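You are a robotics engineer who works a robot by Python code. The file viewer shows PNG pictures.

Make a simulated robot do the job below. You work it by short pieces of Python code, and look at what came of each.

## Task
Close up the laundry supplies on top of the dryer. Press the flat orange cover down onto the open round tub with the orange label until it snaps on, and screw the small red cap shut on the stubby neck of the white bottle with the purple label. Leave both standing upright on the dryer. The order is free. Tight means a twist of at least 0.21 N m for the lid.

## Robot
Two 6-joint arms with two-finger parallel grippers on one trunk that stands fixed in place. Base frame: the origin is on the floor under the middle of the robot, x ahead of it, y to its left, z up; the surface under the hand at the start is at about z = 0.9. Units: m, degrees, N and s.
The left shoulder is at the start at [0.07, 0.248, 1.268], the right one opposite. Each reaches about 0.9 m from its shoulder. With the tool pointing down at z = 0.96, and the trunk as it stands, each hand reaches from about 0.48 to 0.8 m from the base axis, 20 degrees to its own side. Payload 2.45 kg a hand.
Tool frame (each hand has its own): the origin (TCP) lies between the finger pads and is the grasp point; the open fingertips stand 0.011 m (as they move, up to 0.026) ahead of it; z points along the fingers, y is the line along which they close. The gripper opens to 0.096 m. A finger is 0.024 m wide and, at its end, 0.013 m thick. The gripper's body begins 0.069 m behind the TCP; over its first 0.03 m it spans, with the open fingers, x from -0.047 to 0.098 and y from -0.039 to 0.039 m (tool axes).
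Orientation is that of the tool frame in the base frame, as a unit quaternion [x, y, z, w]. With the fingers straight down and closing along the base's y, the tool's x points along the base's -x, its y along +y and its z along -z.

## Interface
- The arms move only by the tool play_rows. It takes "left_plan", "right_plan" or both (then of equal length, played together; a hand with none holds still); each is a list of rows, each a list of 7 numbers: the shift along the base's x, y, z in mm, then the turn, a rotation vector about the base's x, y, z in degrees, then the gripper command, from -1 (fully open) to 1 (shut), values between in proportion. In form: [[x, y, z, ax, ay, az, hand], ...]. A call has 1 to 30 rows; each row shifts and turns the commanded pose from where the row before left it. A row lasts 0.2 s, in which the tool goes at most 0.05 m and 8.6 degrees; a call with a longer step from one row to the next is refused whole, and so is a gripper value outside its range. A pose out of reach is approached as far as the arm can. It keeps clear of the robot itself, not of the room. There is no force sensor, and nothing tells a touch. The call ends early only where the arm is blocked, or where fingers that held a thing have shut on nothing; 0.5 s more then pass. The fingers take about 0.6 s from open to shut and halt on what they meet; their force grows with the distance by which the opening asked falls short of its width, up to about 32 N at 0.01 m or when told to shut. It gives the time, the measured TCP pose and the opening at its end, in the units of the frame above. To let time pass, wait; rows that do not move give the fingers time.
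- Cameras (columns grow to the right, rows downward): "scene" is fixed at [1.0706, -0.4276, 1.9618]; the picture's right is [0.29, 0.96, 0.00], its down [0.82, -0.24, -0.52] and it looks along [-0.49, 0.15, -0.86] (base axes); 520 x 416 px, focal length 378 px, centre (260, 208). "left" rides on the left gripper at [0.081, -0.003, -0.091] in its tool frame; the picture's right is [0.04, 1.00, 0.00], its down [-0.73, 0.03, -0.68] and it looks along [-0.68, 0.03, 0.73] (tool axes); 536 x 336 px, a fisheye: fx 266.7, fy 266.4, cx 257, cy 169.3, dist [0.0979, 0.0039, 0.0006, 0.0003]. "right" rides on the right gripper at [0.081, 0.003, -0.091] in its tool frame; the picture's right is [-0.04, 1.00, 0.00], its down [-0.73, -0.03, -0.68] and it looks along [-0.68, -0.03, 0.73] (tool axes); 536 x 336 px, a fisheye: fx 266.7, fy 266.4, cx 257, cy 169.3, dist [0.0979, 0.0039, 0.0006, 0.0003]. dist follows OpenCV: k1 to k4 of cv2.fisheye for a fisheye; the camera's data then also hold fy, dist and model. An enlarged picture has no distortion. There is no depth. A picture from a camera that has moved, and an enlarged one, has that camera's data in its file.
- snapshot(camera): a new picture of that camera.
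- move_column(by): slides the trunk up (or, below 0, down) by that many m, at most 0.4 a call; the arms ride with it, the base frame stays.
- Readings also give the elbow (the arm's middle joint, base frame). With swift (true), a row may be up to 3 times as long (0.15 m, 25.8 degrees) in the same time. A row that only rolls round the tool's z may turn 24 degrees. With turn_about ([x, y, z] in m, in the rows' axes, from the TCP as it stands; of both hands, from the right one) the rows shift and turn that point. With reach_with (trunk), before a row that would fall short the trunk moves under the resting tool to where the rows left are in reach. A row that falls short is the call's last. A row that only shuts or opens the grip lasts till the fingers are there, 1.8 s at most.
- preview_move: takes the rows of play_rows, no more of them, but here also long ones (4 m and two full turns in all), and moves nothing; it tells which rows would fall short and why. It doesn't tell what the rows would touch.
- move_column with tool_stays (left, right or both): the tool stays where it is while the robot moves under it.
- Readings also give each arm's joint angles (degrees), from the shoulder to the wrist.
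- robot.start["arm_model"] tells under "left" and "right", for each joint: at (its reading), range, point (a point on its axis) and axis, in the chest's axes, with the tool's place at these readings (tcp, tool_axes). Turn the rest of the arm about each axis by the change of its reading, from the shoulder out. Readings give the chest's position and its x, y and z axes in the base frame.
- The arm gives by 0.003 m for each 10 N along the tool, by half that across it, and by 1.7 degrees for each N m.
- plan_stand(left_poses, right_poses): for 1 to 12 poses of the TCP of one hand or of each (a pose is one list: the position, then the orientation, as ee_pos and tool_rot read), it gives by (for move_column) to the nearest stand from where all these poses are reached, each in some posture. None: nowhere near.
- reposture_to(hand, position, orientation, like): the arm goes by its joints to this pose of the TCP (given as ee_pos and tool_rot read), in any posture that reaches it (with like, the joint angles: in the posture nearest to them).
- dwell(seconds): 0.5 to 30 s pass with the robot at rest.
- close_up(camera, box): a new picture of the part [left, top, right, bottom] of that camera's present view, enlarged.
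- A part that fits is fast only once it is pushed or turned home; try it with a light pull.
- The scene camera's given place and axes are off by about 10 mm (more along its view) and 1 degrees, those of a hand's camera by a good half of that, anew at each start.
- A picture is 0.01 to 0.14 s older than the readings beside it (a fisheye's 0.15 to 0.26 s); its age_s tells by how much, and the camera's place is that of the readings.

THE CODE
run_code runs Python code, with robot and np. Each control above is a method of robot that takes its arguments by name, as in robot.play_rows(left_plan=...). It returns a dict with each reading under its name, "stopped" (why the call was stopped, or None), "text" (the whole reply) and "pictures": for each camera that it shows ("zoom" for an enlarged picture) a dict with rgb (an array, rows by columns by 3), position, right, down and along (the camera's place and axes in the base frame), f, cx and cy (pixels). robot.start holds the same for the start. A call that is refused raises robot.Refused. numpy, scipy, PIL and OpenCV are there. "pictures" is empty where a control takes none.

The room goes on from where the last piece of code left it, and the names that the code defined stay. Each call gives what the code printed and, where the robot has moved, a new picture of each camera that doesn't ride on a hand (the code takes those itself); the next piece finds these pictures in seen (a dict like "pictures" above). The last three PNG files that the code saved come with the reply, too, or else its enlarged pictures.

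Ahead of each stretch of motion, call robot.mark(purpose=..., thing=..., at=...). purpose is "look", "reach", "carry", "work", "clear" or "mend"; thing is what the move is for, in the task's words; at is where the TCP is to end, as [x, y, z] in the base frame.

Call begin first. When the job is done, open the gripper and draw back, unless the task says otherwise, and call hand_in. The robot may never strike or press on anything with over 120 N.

Request:
begin()

```text
The code runs in /workdir/runs/start0.
time_s: 0.0
left_ee_pos: [0.5642, 0.2495, 1.322]
left_tool_rot: [0.0, 1.0, 0.0, 0.0]
left_gripper_width: 0.0961
left_joint angles: [155.7, 0.0, 0.0, 83.7, 0.0, -71.8, 0.0]
left_elbow: [0.2523, 0.2491, 1.5963]
right_ee_pos: [0.5644, -0.2479, 1.3226]
right_tool_rot: [-0.001, 1.0, 0.0, -0.001]
right_gripper_width: 0.096
right_joint angles: [155.8, 0.0, 0.0, 83.5, 0.0, -72.1, 0.0]
right_elbow: [0.2521, -0.2466, 1.5993]
trunk travel left (down, up): [-0.752, 0.088]
chest position: [0.0054, -0.0006, 1.2671]
chest axes: [[1.0, 0.0, -0.0037], [0.0, 1.0, 0.0], [0.0037, 0.0, 1.0]]
at 0 s; pictures: scene
```

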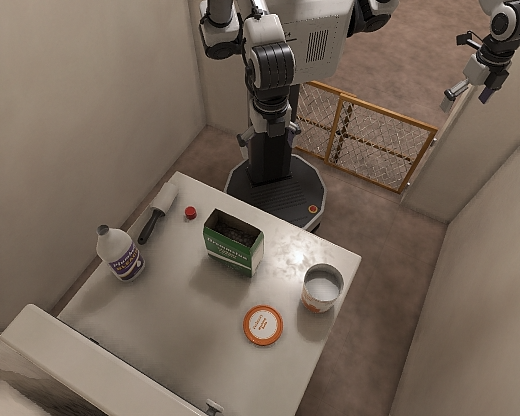

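```python
import numpy as np, cv2
from PIL import Image
print(robot.start.keys())
print(robot.start['arm_model'])
print(robot.start['text'])
P0={}
for c in ['scene','left','right']:
    r=robot.snapshot(camera=c)
    P0[c]=r['pictures'][c]
    print(c,{k:v for k,v in P0[c].items() if k!='rgb'})
    im=Image.fromarray(P0[c]['rgb']); im=im.resize((im.width*2,im.height*2),Image.LANCZOS); im.save(f'{c}0.png')
```

```text
dict_keys(['stopped', 'text', 'time_s', 'left_ee_pos', 'left_tool_rot', 'left_gripper_width', 'left_joint angles', 'left_elbow', 'right_ee_pos', 'right_tool_rot', 'right_gripper_width', 'right_joint angles', 'right_elbow', 'trunk travel left (down, up)', 'chest position', 'chest axes', 'pictures', 'arm_model'])
{'left': {'at': [155.72, 0.0, 0.0, 83.75, 0.0, -71.82, 0.0], 'range': [[-66.0, 170.0], [-23.0, 147.0], [0.0, 0.0], [2.0, 144.0], [-164.0, 164.0], [-115.0, 115.0], [-172.0, 172.0]], 'point': [[0.0653, 0.1759, 0.0005], [0.0653, 0.2482, 0.0005], [0.1113, 0.2483, 0.1034], [0.2469, 0.2483, 0.331], [0.3512, 0.2483, 0.33], [0.5526, 0.2483, 0.2653], [0.553, 0.2483, 0.2103]], 'axis': [[0.0, -1.0, 0.0], [-0.9131, 0.0, 0.4078], [0.0, 0.0, 0.0], [0.0, 1.0, -0.0001], [-0.952, 0.0, 0.306], [0.0, -1.0, 0.0], [-0.0063, 0.0, 1.0]], 'slides': [False, False, False, False, False, False, False], 'tcp': [0.5539, 0.2483, 0.0587], 'tool_axes': [[-1.0, 0.0, -0.0063], [0.0, 1.0, 0.0], [0.0063, 0.0, -1.0]]}, 'right': {'at': [155.77, 0.0, 0.0, 83.55, 0.0, -72.08, 0.0], 'range': [[-66.0, 170.0], [-23.0, 147.0], [0.0, 0.0], [2.0, 144.0], [-164.0, 164.0], [-115.0, 115.0], [-172.0, 172.0]], 'point': [[0.0653, -0.1759, 0.0005], [0.0653, -0.2482, 0.0005], [0.1112, -0.2482, 0.1035], [0.2466, -0.2482, 0.3311], [0.3509, -0.2482, 0.3306], [0.5526, -0.2482, 0.2668], [0.553, -0.2482, 0.2118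]], 'axis': [[0.0, -1.0, 0.0], [0.9134, 0.0, -0.407], [0.0, 0.0, 0.0], [0.0, 1.0, 0.0001], [0.9534, 0.0, -0.3018], [0.0, -1.0, 0.0], [0.0063, 0.0, -1.0]], 'slides': [False, False, False, False, False, False, False], 'tcp': [0.5539, -0.2482, 0.0602], 'tool_axes': [[-1.0, 0.0, -0.0063], [0.0, 1.0, 0.0], [0.0063, 0.0, -1.0]]}}
time_s: 0.0
left_ee_pos: [0.5642, 0.2495, 1.322]
left_tool_rot: [0.0, 1.0, 0.0, 0.0]
left_gripper_width: 0.0961
left_joint angles: [155.7, 0.0, 0.0, 83.7, 0.0, -71.8, 0.0]
left_elbow: [0.2523, 0.2491, 1.5963]
right_ee_pos: [0.5644, -0.2479, 1.3226]
right_tool_rot: [-0.001, 1.0, 0.0, -0.001]
right_gripper_width: 0.096
right_joint angles: [155.8, 0.0, 0.0, 83.5, 0.0, -72.1, 0.0]
right_elbow: [0.2521, -0.2466, 1.5993]
trunk travel left (down, up): [-0.752, 0.088]
chest position: [0.0054, -0.0006, 1.2671]
chest axes: [[1.0, 0.0, -0.0037], [0.0, 1.0, 0.0], [0.0037, 0.0, 1.0]]
scene {'position': array([ 1.0706, -0.4276,  1.9618]), 'right': array([0.2856, 0.9583, 0.    ]), 'down': array([ 0.8215, -0.2448, -0.515 ]), 'along': array([-0.4936,  0.1471, -0.8572]), 'f': 377.8, 'cx': 260.0, 'cy': 208.0, 'age_s': 0.103}
left {'position': array([0.4831, 0.246 , 1.4124]), 'right': array([-4.180e-02,  9.991e-01, -5.000e-04]), 'down': array([0.7354, 0.031 , 0.677 ]), 'along': array([ 0.6764,  0.0279, -0.736 ]), 'f': 266.7, 'cx': 257.0, 'cy': 169.3, 'fy': 266.4, 'dist': array([0.0979, 0.0039, 0.0006, 0.0003]), 'model': 'fisheye', 'age_s': 0.174}
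right {'position': array([ 0.4823, -0.2438,  1.4136]), 'right': array([0.0415, 0.9991, 0.0011]), 'down': array([ 0.7343, -0.0312,  0.6782]), 'along': array([ 0.6776, -0.0273, -0.7349]), 'f': 266.7, 'cx': 257.0, 'cy': 169.3, 'fy': 266.4, 'dist': array([0.0979, 0.0039, 0.0006, 0.0003]), 'model': 'fisheye', 'age_s': 0.217}
at 0 s; pictures: scene0.png, left0.png, right0.png
```

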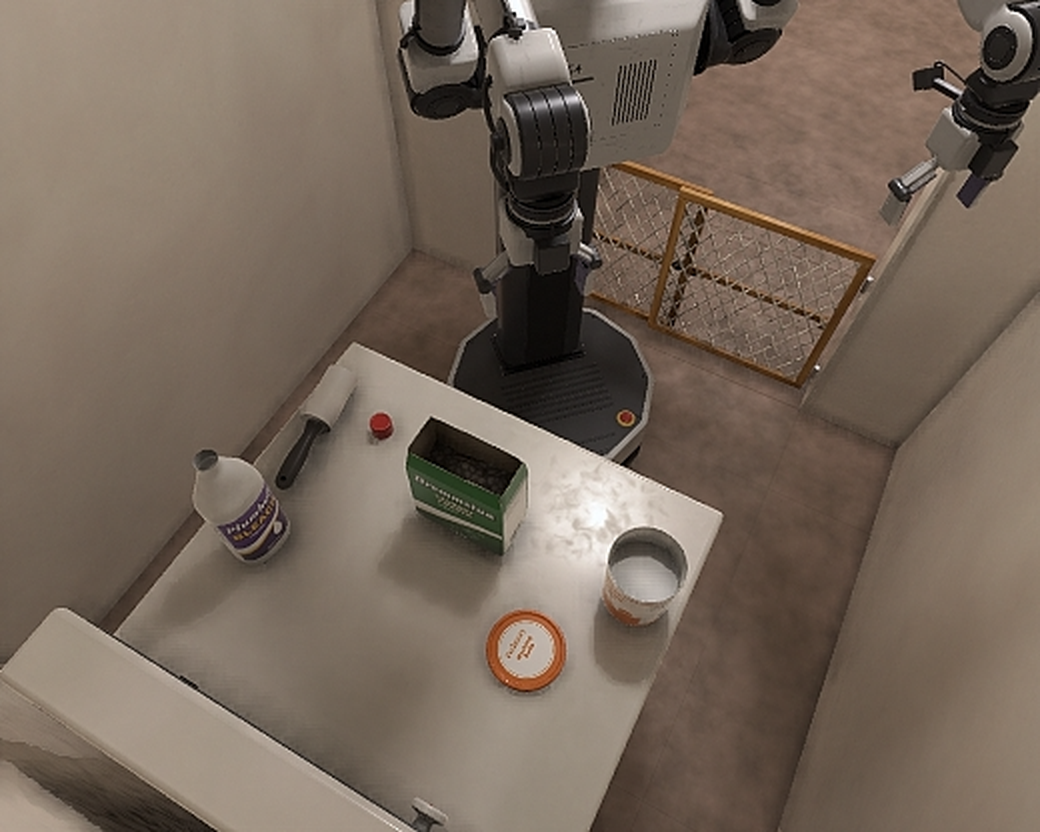

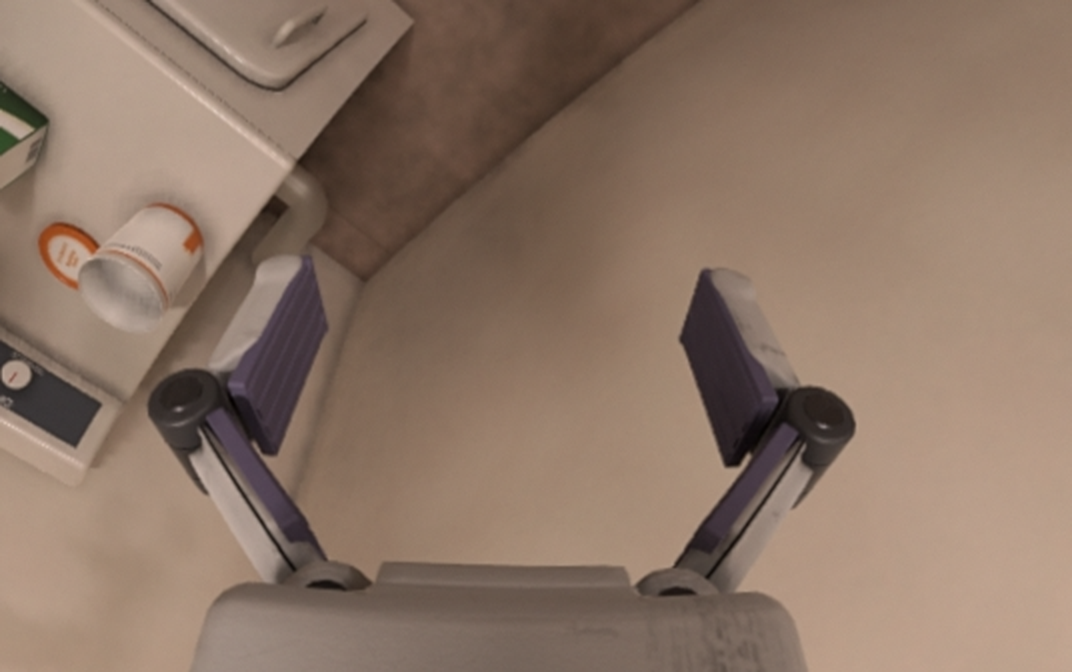

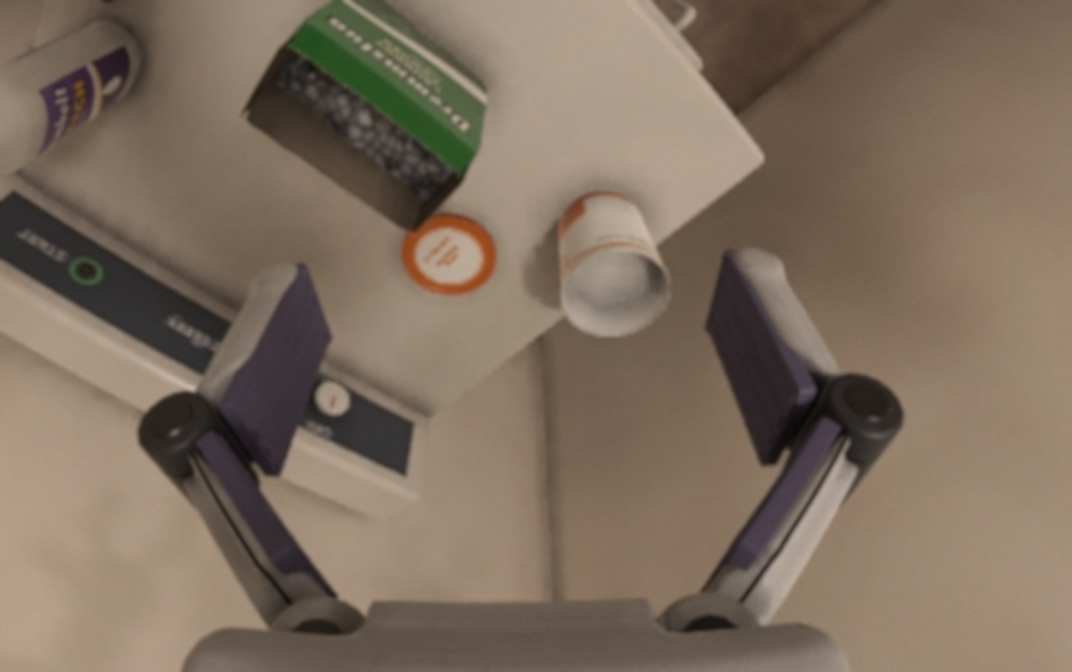

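```python
def ray(p,u,v):
    if p.get('model')=='fisheye':
        K=np.array([[p['f'],0,p['cx']],[0,p['fy'],p['cy']],[0,0,1]])
        x,y=cv2.fisheye.undistortPoints(np.array([[[u,v]]],float),K,np.array(p['dist'],float)).ravel()
    else:
        x=(u-p['cx'])/p['f']; y=(v-p['cy'])/p.get('fy',p['f'])
    d=np.array(p['right'])*x+np.array(p['down'])*y+np.array(p['along'])
    return np.array(p['position']),d/np.linalg.norm(d)
def onz(p,u,v,z):
    o,d=ray(p,u,v); return o+d*(z-o[2])/d[2]
def proj(p,X):
    X=np.atleast_2d(X)-np.array(p['position'])
    c=np.stack([X@np.array(p['right']),X@np.array(p['down']),X@np.array(p['along'])],1)
    if p.get('model')=='fisheye':
        r=np.hypot(c[:,0],c[:,1]); th=np.arctan2(r,c[:,2]); k=p['dist']
        td=th*(1+k[0]*th**2+k[1]*th**4+k[2]*th**6+k[3]*th**8)
        return np.stack([p['cx']+p['f']*td*c[:,0]/r,p['cy']+p['fy']*td*c[:,1]/r],1)
    return np.stack([p['cx']+p['f']*c[:,0]/c[:,2],p['cy']+p.get('fy',p['f'])*c[:,1]/c[:,2]],1)
def tri(rays):
    A=np.zeros((3,3));b=np.zeros(3)
    for o,d in rays:
        M=np.eye(3)-np.outer(d,d);A+=M;b+=M@o
    X=np.linalg.solve(A,b)
    return X,[np.linalg.norm(np.cross(X-o,d)) for o,d in rays]
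def zoom(cam,box,name):
    r=robot.close_up(camera=cam,box=box); p=r['pictures']['zoom']
    Image.fromarray(p['rgb']).save(name+'.png')
    print(name,p['rgb'].shape,{k:v for k,v in p.items() if k!='rgb'})
    return p
Z={}
Z['s_tub']=zoom('scene',[235,250,355,355],'s_tub')
Z['s_bot']=zoom('scene',[80,210,165,295],'s_bot')
Z['s_cap']=zoom('scene',[145,175,230,255],'s_cap')
```

```text
s_tub (416, 520, 3) {'position': array([ 1.0706, -0.4276,  1.9618]), 'right': array([0.2856, 0.9583, 0.    ]), 'down': array([ 0.8215, -0.2448, -0.515 ]), 'along': array([-0.4936,  0.1471, -0.8572]), 'f': 1496.7, 'cx': 121.3, 'cy': -166.4, 'age_s': 0.103}
s_bot (416, 520, 3) {'position': array([ 1.0706, -0.4276,  1.9618]), 'right': array([0.2856, 0.9583, 0.    ]), 'down': array([ 0.8215, -0.2448, -0.515 ]), 'along': array([-0.4936,  0.1471, -0.8572]), 'f': 1848.8, 'cx': 932.9, 'cy': -9.8, 'age_s': 0.103}
s_cap (416, 520, 3) {'position': array([ 1.0706, -0.4276,  1.9618]), 'right': array([0.2856, 0.9583, 0.    ]), 'down': array([ 0.8215, -0.2448, -0.515 ]), 'along': array([-0.4936,  0.1471, -0.8572]), 'f': 1964.4, 'cx': 637.0, 'cy': 171.6, 'age_s': 0.103}
at 0 s; pictures: s_tub.png, s_bot.png, s_cap.png
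```

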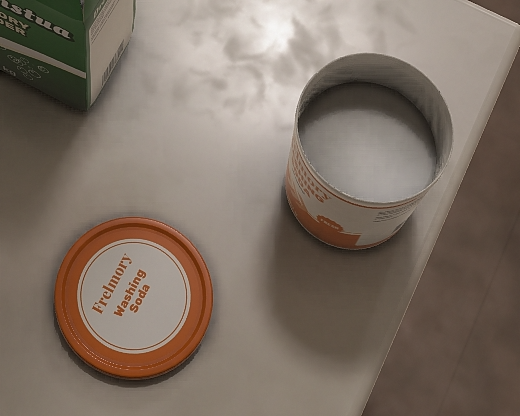

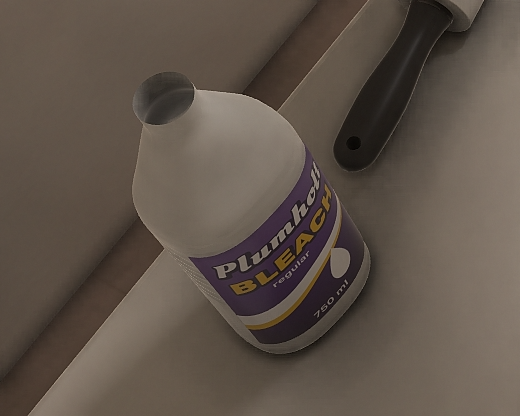

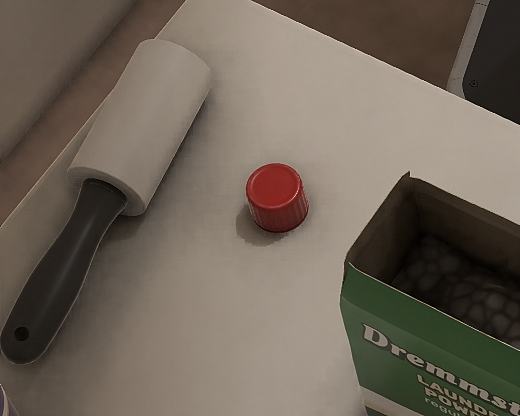

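```python
Z['r_tub']=zoom('right',[190,85,345,180],'r_tub')
Z['l_tub']=zoom('left',[5,90,125,175],'l_tub')
Z['r_bot']=zoom('right',[0,0,160,100],'r_bot')
```

```text
r_tub (536, 536, 3) {'position': array([ 0.4823, -0.2438,  1.4136]), 'right': array([0.0415, 0.9991, 0.0011]), 'down': array([ 0.7343, -0.0312,  0.6782]), 'along': array([ 0.6776, -0.0273, -0.7349]), 'f': 880.8, 'cx': 230.0, 'cy': 396.3, 'age_s': 0.217}
l_tub (536, 536, 3) {'position': array([0.4831, 0.246 , 1.4124]), 'right': array([-4.180e-02,  9.991e-01, -5.000e-04]), 'down': array([0.7354, 0.031 , 0.677 ]), 'along': array([ 0.6764,  0.0279, -0.736 ]), 'f': 755.5, 'cx': 932.7, 'cy': 404.5, 'age_s': 0.174}
r_bot (536, 536, 3) {'position': array([ 0.4823, -0.2438,  1.4136]), 'right': array([0.0415, 0.9991, 0.0011]), 'down': array([ 0.7343, -0.0312,  0.6782]), 'along': array([ 0.6776, -0.0273, -0.7349]), 'f': 517.4, 'cx': 733.1, 'cy': 580.3, 'age_s': 0.217}
at 0 s; pictures: r_tub.png, l_tub.png, r_bot.png
```

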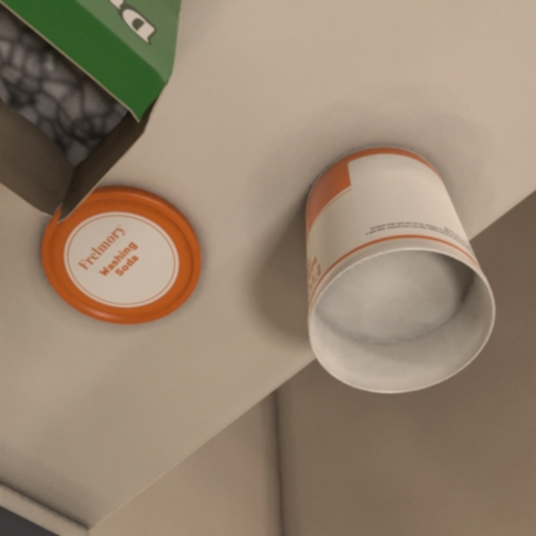

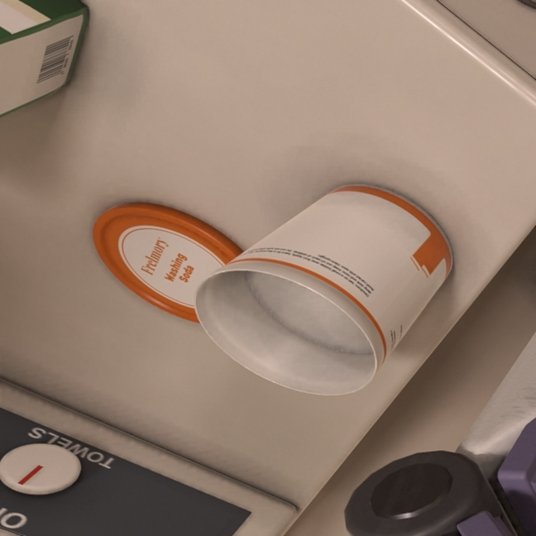

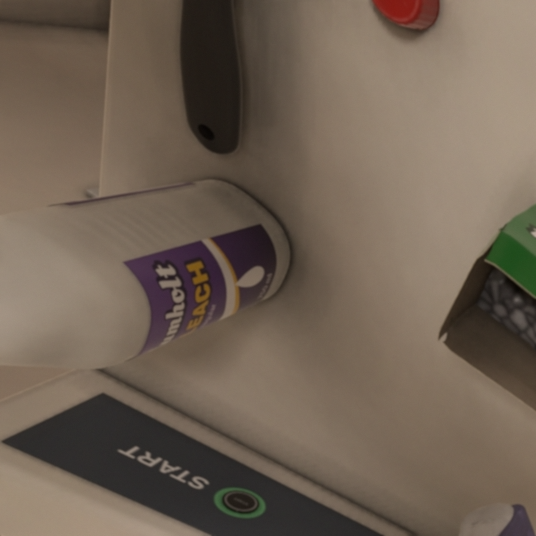

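```python
print('lid label ctr',tri([ray(Z['s_tub'],135,296),ray(Z['r_tub'],122,259.5),ray(Z['l_tub'],176,267)]))
print('tub rim ctr',tri([ray(Z['s_tub'],375,129),ray(Z['r_tub'],402,316),ray(Z['l_tub'],286,331)]))
print('corner',tri([ray(P0['scene'],722/2,514/2),ray(P0['right'],763/2,158/2),ray(P0['left'],297/2,163/2)]))
print('roller hole',tri([ray(Z['s_cap'],22,333),ray(Z['r_bot'],206,132)]))
for z in [0.9,0.91,0.92]:
    print(z,'lid',[onz(Z['s_tub'],*q,z).round(4) for q in [(54,297),(214,297),(134,217),(134,377)]])
    print('cap',onz(Z['s_cap'],274,186,z+0.025),onz(Z['s_cap'],247,186,z+0.025),onz(Z['s_cap'],302,186,z+0.025))
    print('bot',onz(Z['s_bot'],305,290,z))
    print('corners',[onz(P0['scene'],u/2,v/2,z).round(3) for u,v in [(354,343),(722,514),(118,635),(590,830),(62,608)]])
for z in [1.08,1.1,1.12,1.14,1.16]:
    print(z,onz(Z['s_bot'],164,98,z))
```

```text
lid label ctr (array([ 0.82612309, -0.33750883,  0.90007258]), [np.float64(0.007078866783195007), np.float64(0.0053199590333152455), np.float64(0.0050890640805454)])
tub rim ctr (array([ 0.79340535, -0.1634567 ,  1.01683579]), [np.float64(0.006822671274302644), np.float64(0.005394472470842799), np.float64(0.005029356839555952)])
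corner (array([0.71273867, 0.01507427, 0.88503652]), [np.float64(0.010348364023873123), np.float64(0.004266125187836075), np.float64(0.007712786631954133)])
roller hole (array([ 0.47944469, -0.62436539,  0.92399159]), [np.float64(0.004034238910372765), np.float64(0.004034238910372613)])
0.9 lid [array([ 0.8073, -0.3981,  0.9   ]), array([ 0.8392, -0.2911,  0.9   ]), array([ 0.7692, -0.3283,  0.9   ]), array([ 0.8744, -0.3601,  0.9   ])]
cap [ 0.41989736 -0.46586762  0.925     ] [ 0.41517024 -0.48172895  0.925     ] [ 0.42479955 -0.44941883  0.925     ]
bot [ 0.55434256 -0.67372846  0.9       ]
corners [array([ 0.235, -0.48 ,  0.9  ]), array([ 0.714, -0.001,  0.9  ]), array([ 0.641, -0.885,  0.9  ]), array([ 1.055, -0.333,  0.9  ]), array([ 0.578, -0.961,  0.9  ])]
0.91 lid [array([ 0.8098, -0.3984,  0.91  ]), array([ 0.8414, -0.2924,  0.91  ]), array([ 0.7721, -0.3292,  0.91  ]), array([ 0.8763, -0.3608,  0.91  ])]
cap [ 0.42617342 -0.46549853  0.935     ] [ 0.4214919  -0.48120687  0.935     ] [ 0.43102834 -0.44920839  0.935     ]
bot [ 0.55920466 -0.67141043  0.91      ]
corners [array([ 0.243, -0.479,  0.91 ]), array([ 0.717, -0.005,  0.91 ]), array([ 0.645, -0.881,  0.91 ]), array([ 1.055, -0.334,  0.91 ]), array([ 0.583, -0.956,  0.91 ])]
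0.92 lid [array([ 0.8123, -0.3987,  0.92  ]), array([ 0.8436, -0.2937,  0.92  ]), array([ 0.7749, -0.3302,  0.92  ]), array([ 0.8781, -0.3614,  0.92  ])]
cap [ 0.43244949 -0.46512943  0.945     ] [ 0.42781356 -0.4806848   0.945     ] [ 0.43725712 -0.44899794  0.945     ]
bot [ 0.56406675 -0.6690924   0.92      ]
corners [array([ 0.25 , -0.479,  0.92 ]), array([ 0.72 , -0.009,  0.92 ]), array([ 0.649, -0.877,  0.92 ]), array([ 1.055, -0.335,  0.92 ]), array([ 0.588, -0.951,  0.92 ])]
1.08 [ 0.50957538 -0.69169667  1.08      ]
1.1 [ 0.52229991 -0.68570672  1.1       ]
1.12 [ 0.53502444 -0.67971678  1.12      ]
1.14 [ 0.54774898 -0.67372683  1.14      ]
1.16 [ 0.56047351 -0.66773689  1.16      ]
at 0 s; pictures: none, as the robot has not moved
```

```python
def zoom(cam,box,name,s=2,quiet=False):
    r=robot.close_up(camera=cam,box=box); p=r['pictures']['zoom']
    im=Image.fromarray(p['rgb']); im.resize((im.width*s,im.height*s),Image.BICUBIC).save(name+'.png')
    if not quiet: print(name,p['rgb'].shape,{k:v for k,v in p.items() if k in('f','cx','cy')})
    Z[name]=p
    return p
zoom('scene',[235,302,292,350],'s_lid')
zoom('left',[15,105,60,150],'l_lid')
zoom('right',[197,100,253,154],'r_lid')
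```

```text
s_lid (416, 520, 3) {'f': 3274.0, 'cx': 229.7, 'cy': -814.7}
l_lid (536, 536, 3) {'f': 1788.0, 'cx': 2055.1, 'cy': 615.7}
r_lid (536, 536, 3) {'f': 1999.5, 'cx': 514.3, 'cy': 593.0}
at 0 s; pictures: s_lid.png, l_lid.png, r_lid.png
```

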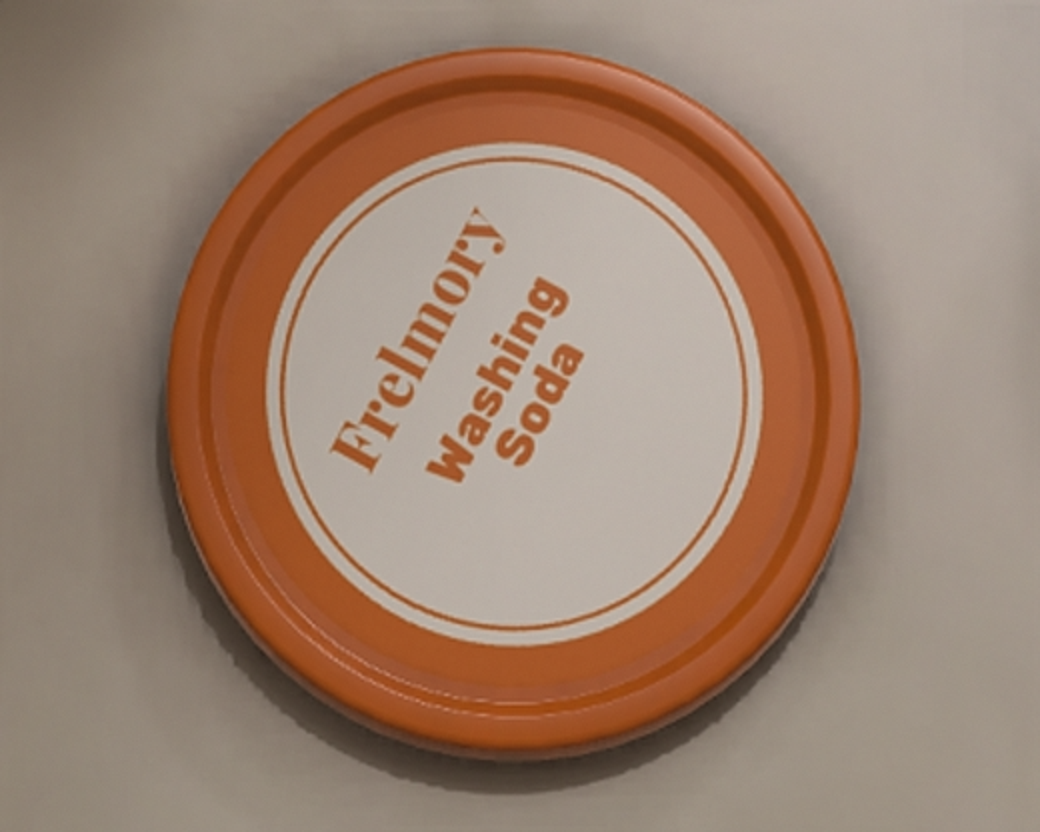

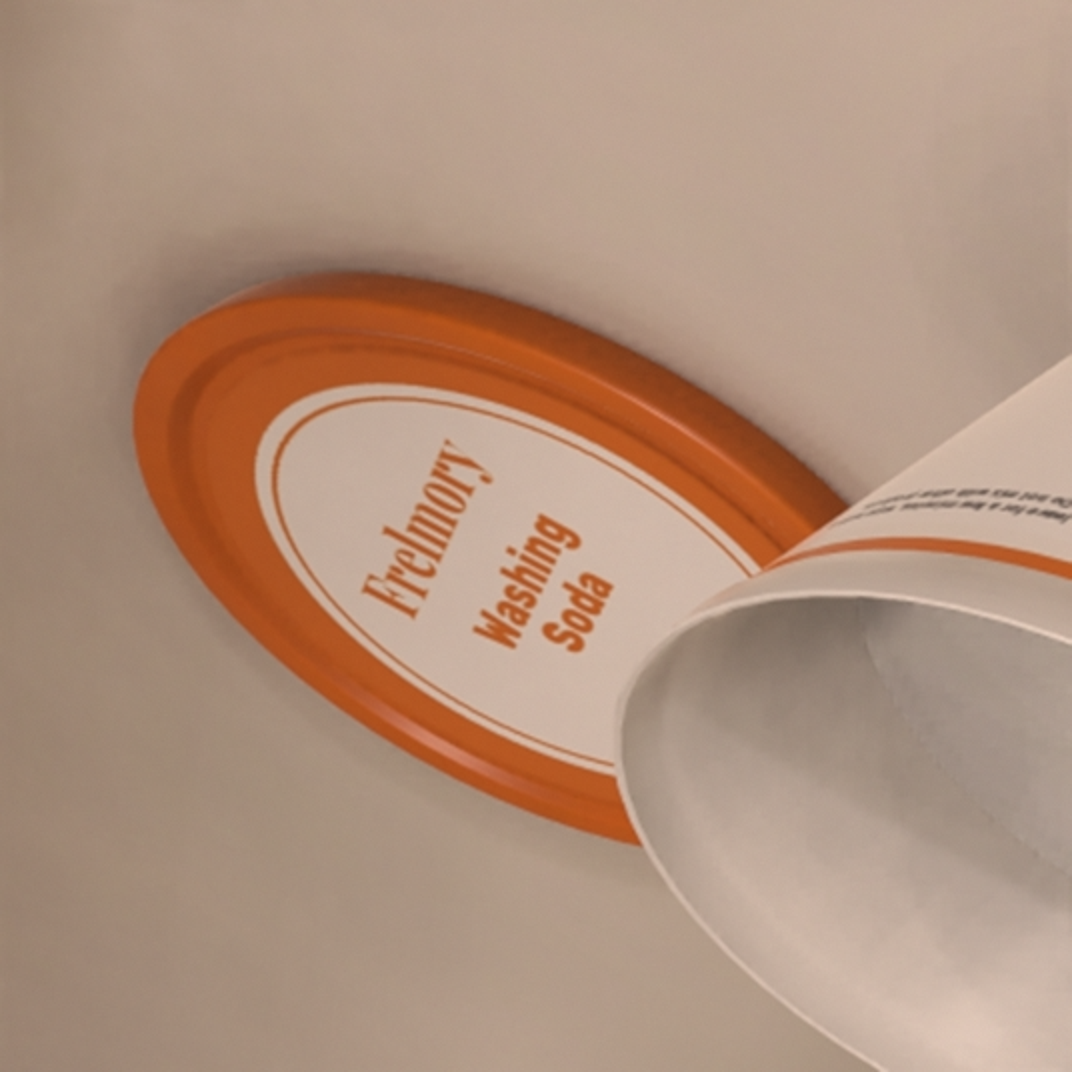

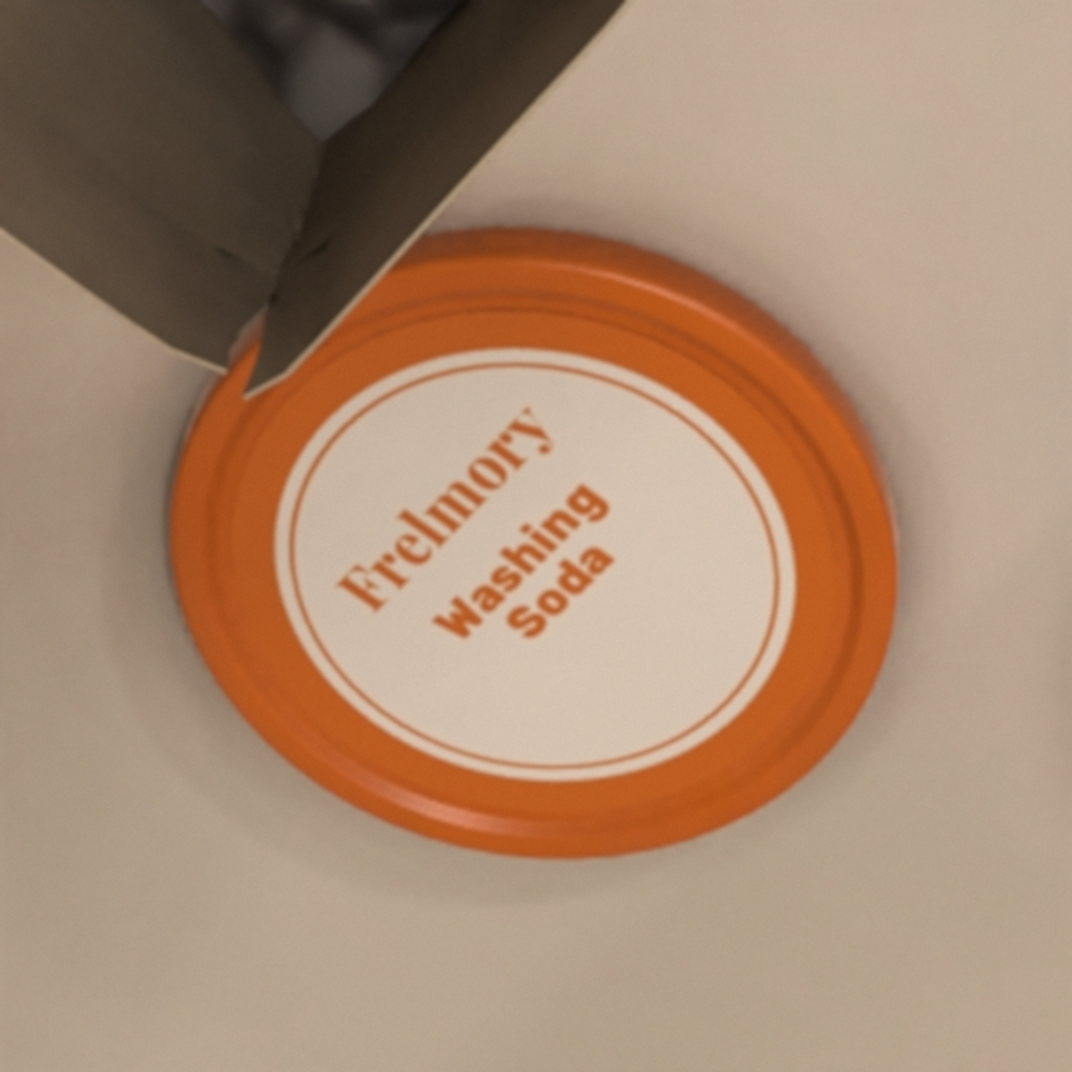

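```python
zoom('scene',[190,195,375,320],'s_mid')
zoom('right',[110,0,400,175],'r_mid')
zoom('left',[0,0,215,245],'l_mid')
```

```text
s_mid (416, 520, 3) {'f': 1061.8, 'cx': 196.8, 'cy': 68.9}
r_mid (536, 536, 3) {'f': 410.7, 'cx': 272.1, 'cy': 420.0}
l_mid (536, 536, 3) {'f': 409.2, 'cx': 590.4, 'cy': 382.4}
at 0 s; pictures: s_mid.png, r_mid.png, l_mid.png
```

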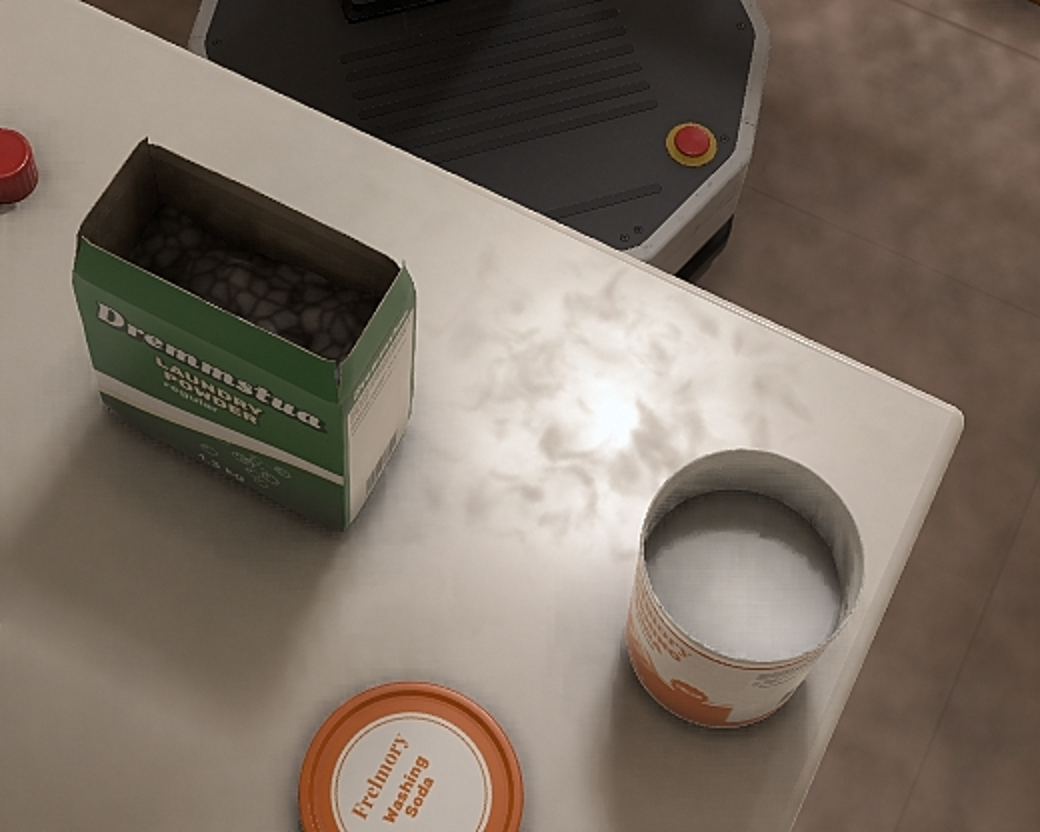

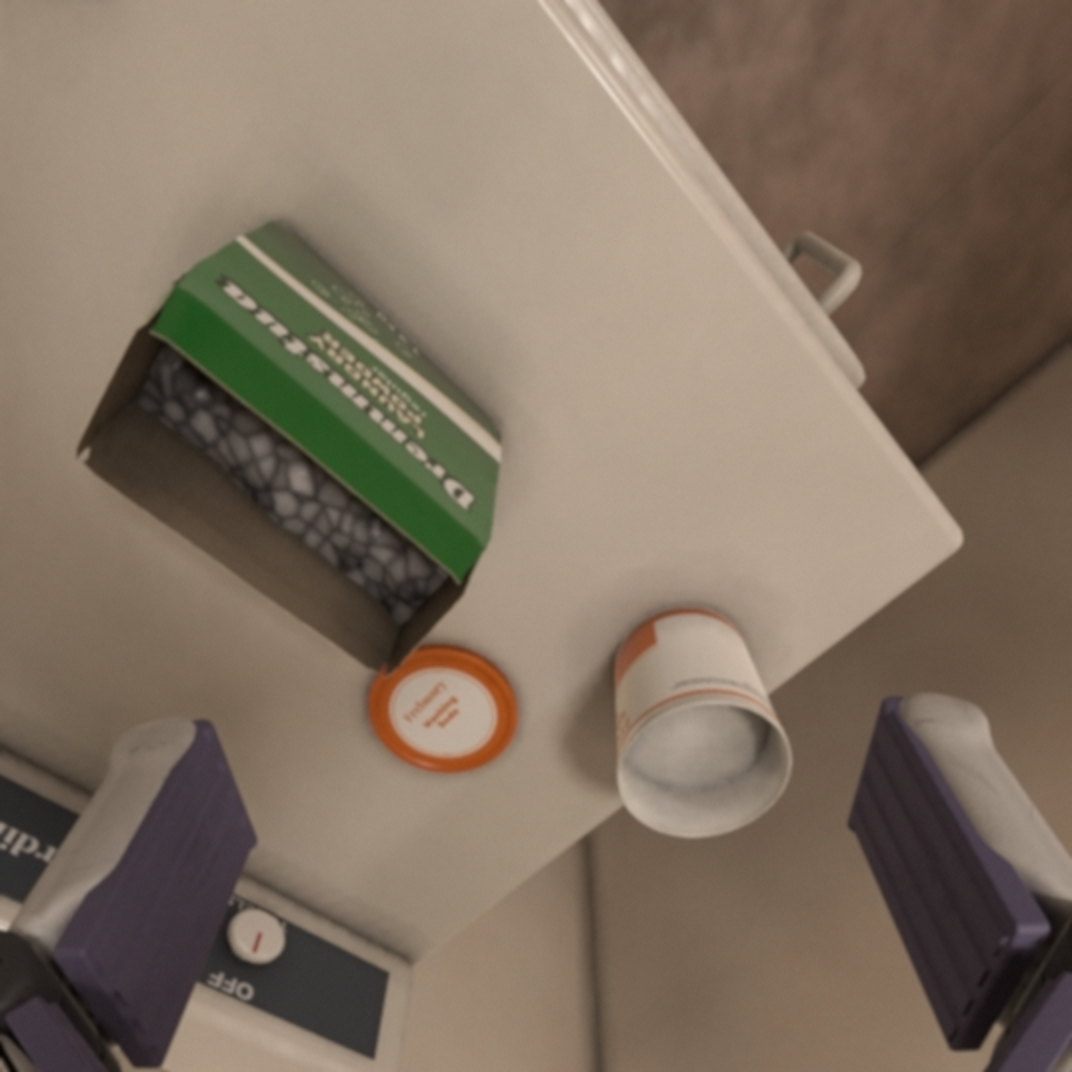

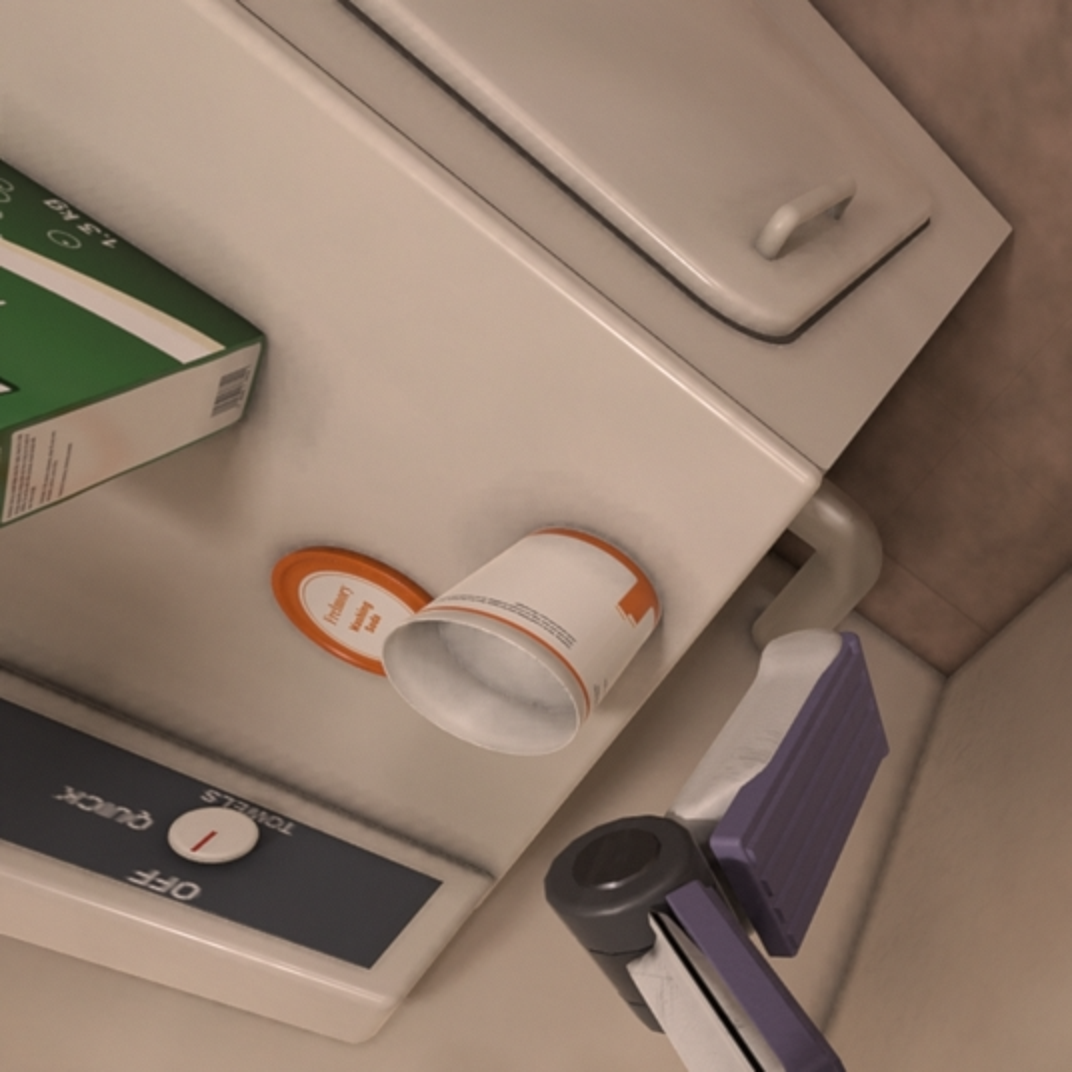

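```python
from scipy.spatial.transform import Rotation as Rot
from scipy.optimize import least_squares
for c in P0: Z[c[0]+'_0']=P0[c]
CAMI={'s':0,'l':1,'r':2}
CORR=np.zeros((3,6))
def cor(name,C=None):
    C=CORR if C is None else C
    p=dict(Z[name]); c=C[CAMI[name[0]]]
    M=np.stack([p['right'],p['down'],p['along']],1); U,_,Vt=np.linalg.svd(M); M=U@Vt
    p['position']=np.array(p['position'])+M@c[:3]
    M=M@Rot.from_rotvec(c[3:]).as_matrix()
    p['right'],p['down'],p['along']=M.T
    return p
# observations in the 2x saved images
PT={
'F':[('s_lid',371,473),('l_lid',412,619),('r_lid',372,612)],
'y':[('s_lid',476,207),('l_lid',451,440),('r_lid',520,407)],
'Wb':[('s_lid',461,483),('l_lid',511,648),('r_lid',461,638)],
'knob':[('r_mid',257,942),('l_mid',205,841)],
'pan1':[('r_mid',389,972),('l_mid',442,882)],
'pan2':[('r_mid',375,1058),('l_mid',369,968)],
'corner':[('s_mid',962,416),('r_mid',961,538),('l_mid',822,478)],
'boxFLb':[('s_mid',411,423),('r_mid',502,432),('l_mid',264,335)],
'boxBLb':[('s_mid',345,531),('l_mid',244,420)],
'boxFRt':[('s_mid',147,137),('r_mid',153,331)],
'boxFLt':[('s_mid',404,261),('r_mid',461,583)],
'boxBLt':[('s_mid',338,364),('r_mid',381,672)],
'boxBRt':[('s_mid',79,235),('r_mid',82,458)],
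'hole':[('s_cap',44,666),('r_bot',412,264)],
'floorc':[('l_mid',1013,230)],
}
def bundle(PT,extra=None,verbose=True):
    names=[k for k in PT if len(PT[k])>1]
    X0=np.array([tri([ray(cor(n),u/2,v/2) for n,u,v in PT[k]])[0] for k in names])
    sig=np.array([[.008,.008,.015]+[np.radians(.8)]*3]+[[.004]*3+[np.radians(.5)]*3]*2)
    def res(x):
        C=x[:18].reshape(3,6); X=dict(zip(names,x[18:].reshape(-1,3)))
        out=list((C/sig).ravel()); cc={}
        for k in names:
            for n,u,v in PT[k]:
                if n not in cc: cc[n]=cor(n,C)
                out+=list((proj(cc[n],X[k])[0]-[u/2,v/2])/(3 if k in('corner','boxBLt','boxBRt','boxFLb') else 1.0))
        if extra: out+=extra(X,C)
        return np.array(out)
    s=least_squares(res,np.r_[CORR.ravel(),X0.ravel()],x_scale=0.01)
    C=s.x[:18].reshape(3,6); X=dict(zip(names,s.x[18:].reshape(-1,3)))
    if verbose:
        print('cost',s.cost); print((C[:,:3]*1000).round(1),np.degrees(C[:,3:]).round(2))
        for k in names: print(k,X[k].round(4),[ (proj(cor(n,C),X[k])[0]-[u/2,v/2]).round(1).tolist() for n,u,v in PT[k]])
    return C,X
CORR,X=bundle(PT)
zt=0.893
print('floor corner of dryer',onz(cor('l_mid'),1013/2,230/2,0))
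print('room corner',onz(cor('l_mid'),947/2,676/2,0),onz(cor('l_0'),700/2,0,0),onz(cor('s_0'),412/2,250/2,0),onz(cor('s_0'),896/2,445/2,0),onz(cor('s_0'),778/2,830/2,0),onz(cor('s_0'),100/2,620/2,0))
print('front edge',[onz(cor(n),u/2,v/2,zt).round(3) for n,u,v in [('s_0',354,343),('s_mid',55,0),('s_mid',620,250),('r_mid',545,0),('r_mid',920,470),('l_mid',225,0),('l_mid',600,315)]])
print('back edge',[onz(cor(n),u/2,v/2,zt).round(3) for n,u,v in [('r_mid',413,962),('l_mid',495,878),('r_bot',200,738)]])
print('box FRb',onz(cor('r_mid'),274/2,222/2,zt),'BRb',onz(cor('s_mid'),103/2,405/2,zt))
```

```text
cost 9.409672369807316
[[ 3.7  3.7  1.9]
 [-0.2 -0.5 -3.2]
 [-0.4  0.2  2.1]] [[ 0.02  0.38  0.2 ]
 [ 0.26 -0.14 -0.13]
 [-0.48 -0.28  0.22]]
F [ 0.8342 -0.3618  0.9046] [[0.4, -0.2], [0.2, -0.1], [-0.6, 0.1]]
y [ 0.7992 -0.3339  0.9042] [[0.1, 0.8], [-0.7, -0.5], [0.8, -0.0]]
Wb [ 0.8396 -0.3489  0.9046] [[-0.2, -0.6], [0.6, 0.6], [-0.5, -0.1]]
knob [ 0.9894 -0.5018  0.9823] [[0.0, 0.2], [0.0, -0.1]]
pan1 [ 1.1069 -0.4227  0.9244] [[-0.0, -0.1], [-0.0, 0.1]]
pan2 [ 1.1071 -0.4221  1.0183] [[-0.0, -0.1], [-0.0, 0.1]]
corner [0.7176 0.0147 0.8858] [[1.1, -0.7], [-1.5, -1.7], [-0.1, 1.4]]
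boxFLb [ 0.6378 -0.2782  0.8997] [[-0.4, -2.0], [-1.7, 0.9], [1.5, 0.1]]
boxBLb [ 0.6882 -0.329   0.8976] [[0.4, 0.4], [-0.3, -0.3]]
boxFRt [ 0.5421 -0.3805  1.0905] [[1.4, 0.5], [-0.9, -0.2]]
boxFLt [ 0.6389 -0.2851  1.0883] [[-1.7, 0.0], [1.5, 0.3]]
boxBLt [ 0.6801 -0.3276  1.0874] [[-0.3, -0.0], [0.3, 0.1]]
boxBRt [ 0.5824 -0.4238  1.0873] [[0.6, 0.2], [-0.4, -0.1]]
hole [ 0.4853 -0.6146  0.9315] [[-0.5, -0.4], [0.5, 0.1]]
floor corner of dryer [0.71968061 0.00400215 0.        ]
room corner [ 1.53551563e+00 -2.14170713e-01  2.22044605e-16] [0.61889412 0.70477409 0.        ] [-0.80412829 -0.23728382  0.        ] [0.36807819 0.96285712 0.        ] [1.17212423 0.16747007 0.        ] [ 0.22522743 -1.29803516  0.        ]
front edge [array([ 0.236, -0.468,  0.893]), array([ 0.309, -0.403,  0.893]), array([ 0.571, -0.133,  0.893]), array([ 0.462, -0.243,  0.893]), array([ 0.673, -0.024,  0.893]), array([ 0.493, -0.203,  0.893]), array([ 0.621, -0.085,  0.893])]
back edge [array([ 1.132, -0.407,  0.893]), array([ 1.138, -0.409,  0.893]), array([ 0.653, -0.883,  0.893])]
box FRb [ 0.53381694 -0.38392829  0.893     ] BRb [ 0.57874959 -0.43467543  0.893     ]
at 0 s; pictures: none, as the robot has not moved
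```

```python
zoom('scene',[420,0,520,120],'s_lh')
zoom('scene',[190,0,330,170],'s_rh')
help(robot.play_rows); help(robot.preview_move); help(robot.move_column)
```

```text
s_lh (416, 520, 3) {'f': 1309.6, 'cx': -381.3, 'cy': 721.1}
s_rh (416, 520, 3) {'f': 924.4, 'cx': 260.0, 'cy': 509.0}
Help on function call in module __main__:

call(**given)

Help on function call in module __main__:

call(**given)

Help on function call in module __main__:

call(**given)
at 0 s; pictures: s_lh.png, s_rh.png
```

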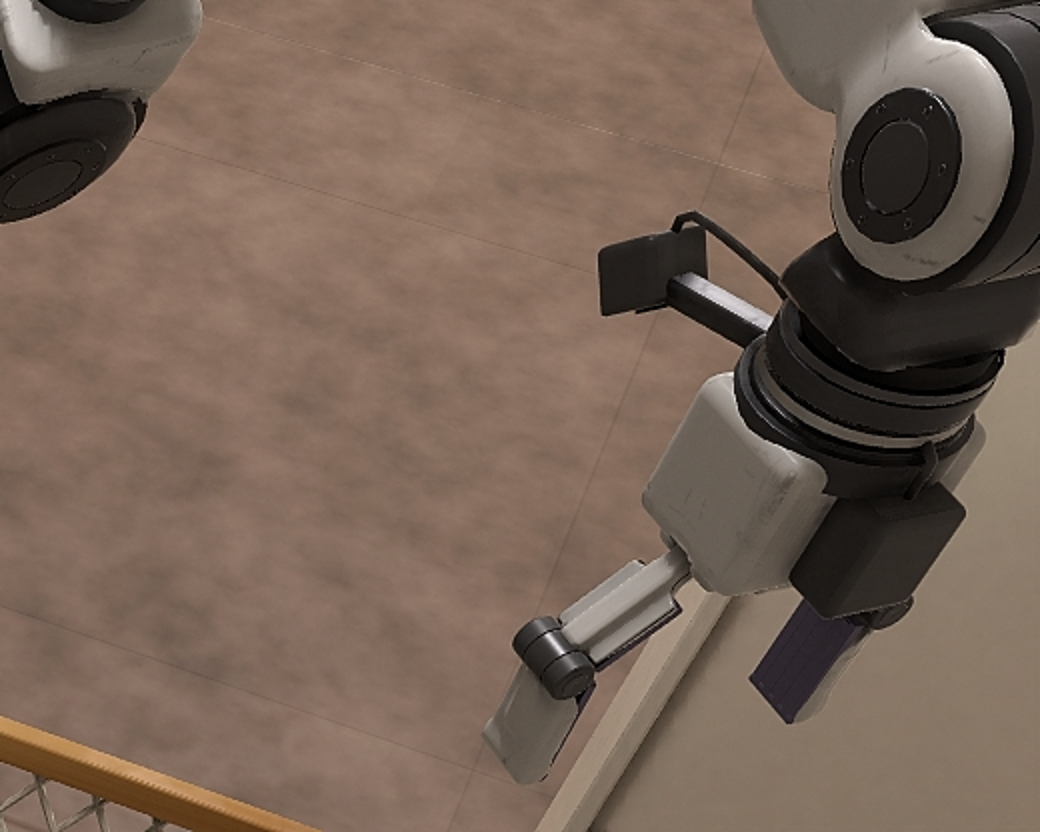

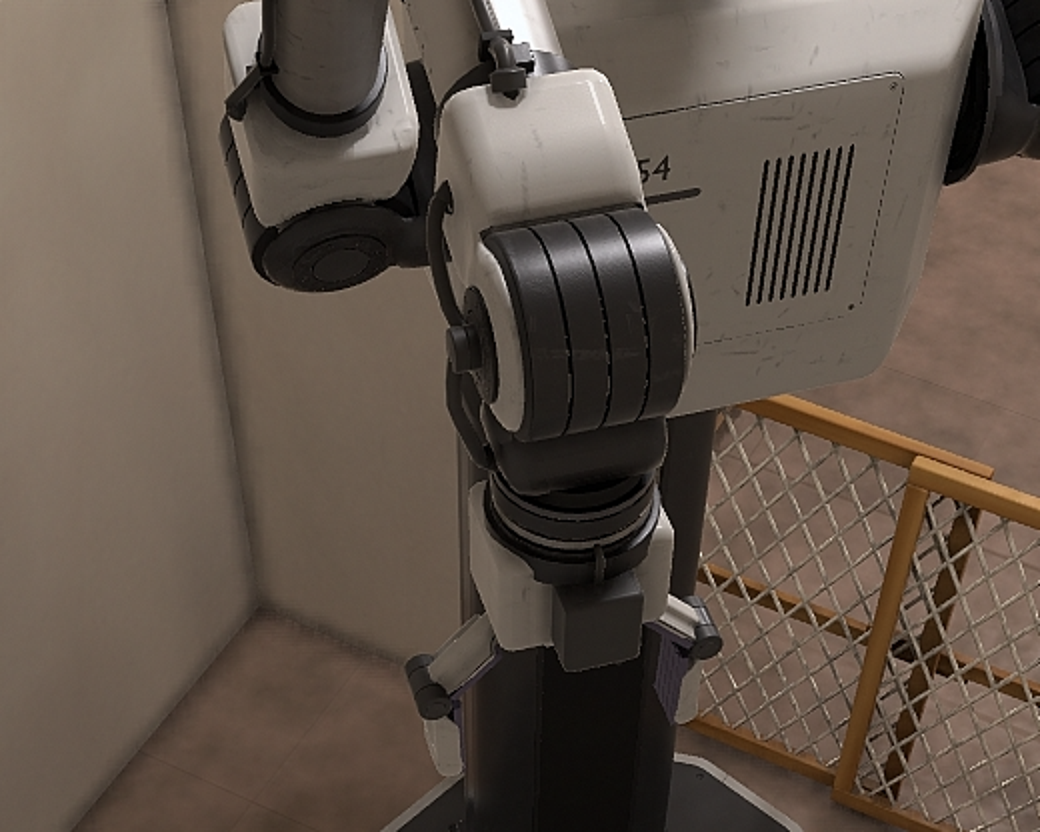

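```python
AM=robot.start['arm_model']
S=robot.start
def fk(h,q,chest=None):
    m=AM[h]; R=np.eye(3); t=np.zeros(3); pts=[]
    for i in range(7):
        p=np.array(m['point'][i]); a=np.array(m['axis'][i]); pts.append(R@p+t)
        if np.linalg.norm(a)>0:
            Ri=Rot.from_rotvec(a/np.linalg.norm(a)*np.radians(q[i]-m['at'][i])).as_matrix()
            t=t+R@(p-Ri@p); R=R@Ri
    c=np.array(S['chest position']) if chest is None else np.array(chest); A=np.array(S['chest axes']).T
    return A@(R@np.array(m['tcp'])+t)+c+[0.005,0,0], A@R@np.array(m['tool_axes']).T, np.array([A@p+c for p in pts])
IDX=[0,1,3,4,5,6]
def ik(h,p,R,q0,chest=None):
    rg=np.array(AM[h]['range'])[IDX]
    def full(x):
        q=np.zeros(7); q[IDX]=x; return q
    def f(x):
        pp,RR,_=fk(h,full(x),chest); return np.r_[(pp-p)*1000,np.degrees(Rot.from_matrix(RR@R.T).as_rotvec())*3]
    s=least_squares(f,np.clip(np.array(q0,float)[IDX],rg[:,0]+.01,rg[:,1]-.01),bounds=(rg[:,0],rg[:,1]),max_nfev=60)
    return full(s.x),np.linalg.norm(s.fun)
print(fk('right',S['right_joint angles'])[:2], S['right_ee_pos'],S['right_tool_rot'],S['right_joint angles'])
zoom('scene',[294,256,352,318],'s_tub2')
zoom('right',[272,90,342,172],'r_tub2')
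zoom('left',[35,97,108,170],'l_tub2')
```

```text
(array([ 0.56465738, -0.24880003,  1.32577376]), array([[-1.00002004e+00,  8.72667291e-08,  3.64722034e-03],
       [ 8.72664111e-08,  1.00000000e+00, -5.57394127e-10],
       [-3.64722034e-03, -2.39115977e-10, -1.00002004e+00]])) [0.5644, -0.2479, 1.3226] [-0.001, 1.0, 0.0, -0.001] [155.8, 0.0, 0.0, 83.5, 0.0, -72.1, 0.0]
s_tub2 (416, 520, 3) {'f': 2534.7, 'cx': -162.7, 'cy': -322.1}
r_tub2 (536, 536, 3) {'f': 1663.9, 'cx': -56.7, 'cy': 518.7}
l_tub2 (536, 536, 3) {'f': 1290.0, 'cx': 1313.8, 'cy': 479.9}
at 0 s; pictures: s_tub2.png, r_tub2.png, l_tub2.png
```

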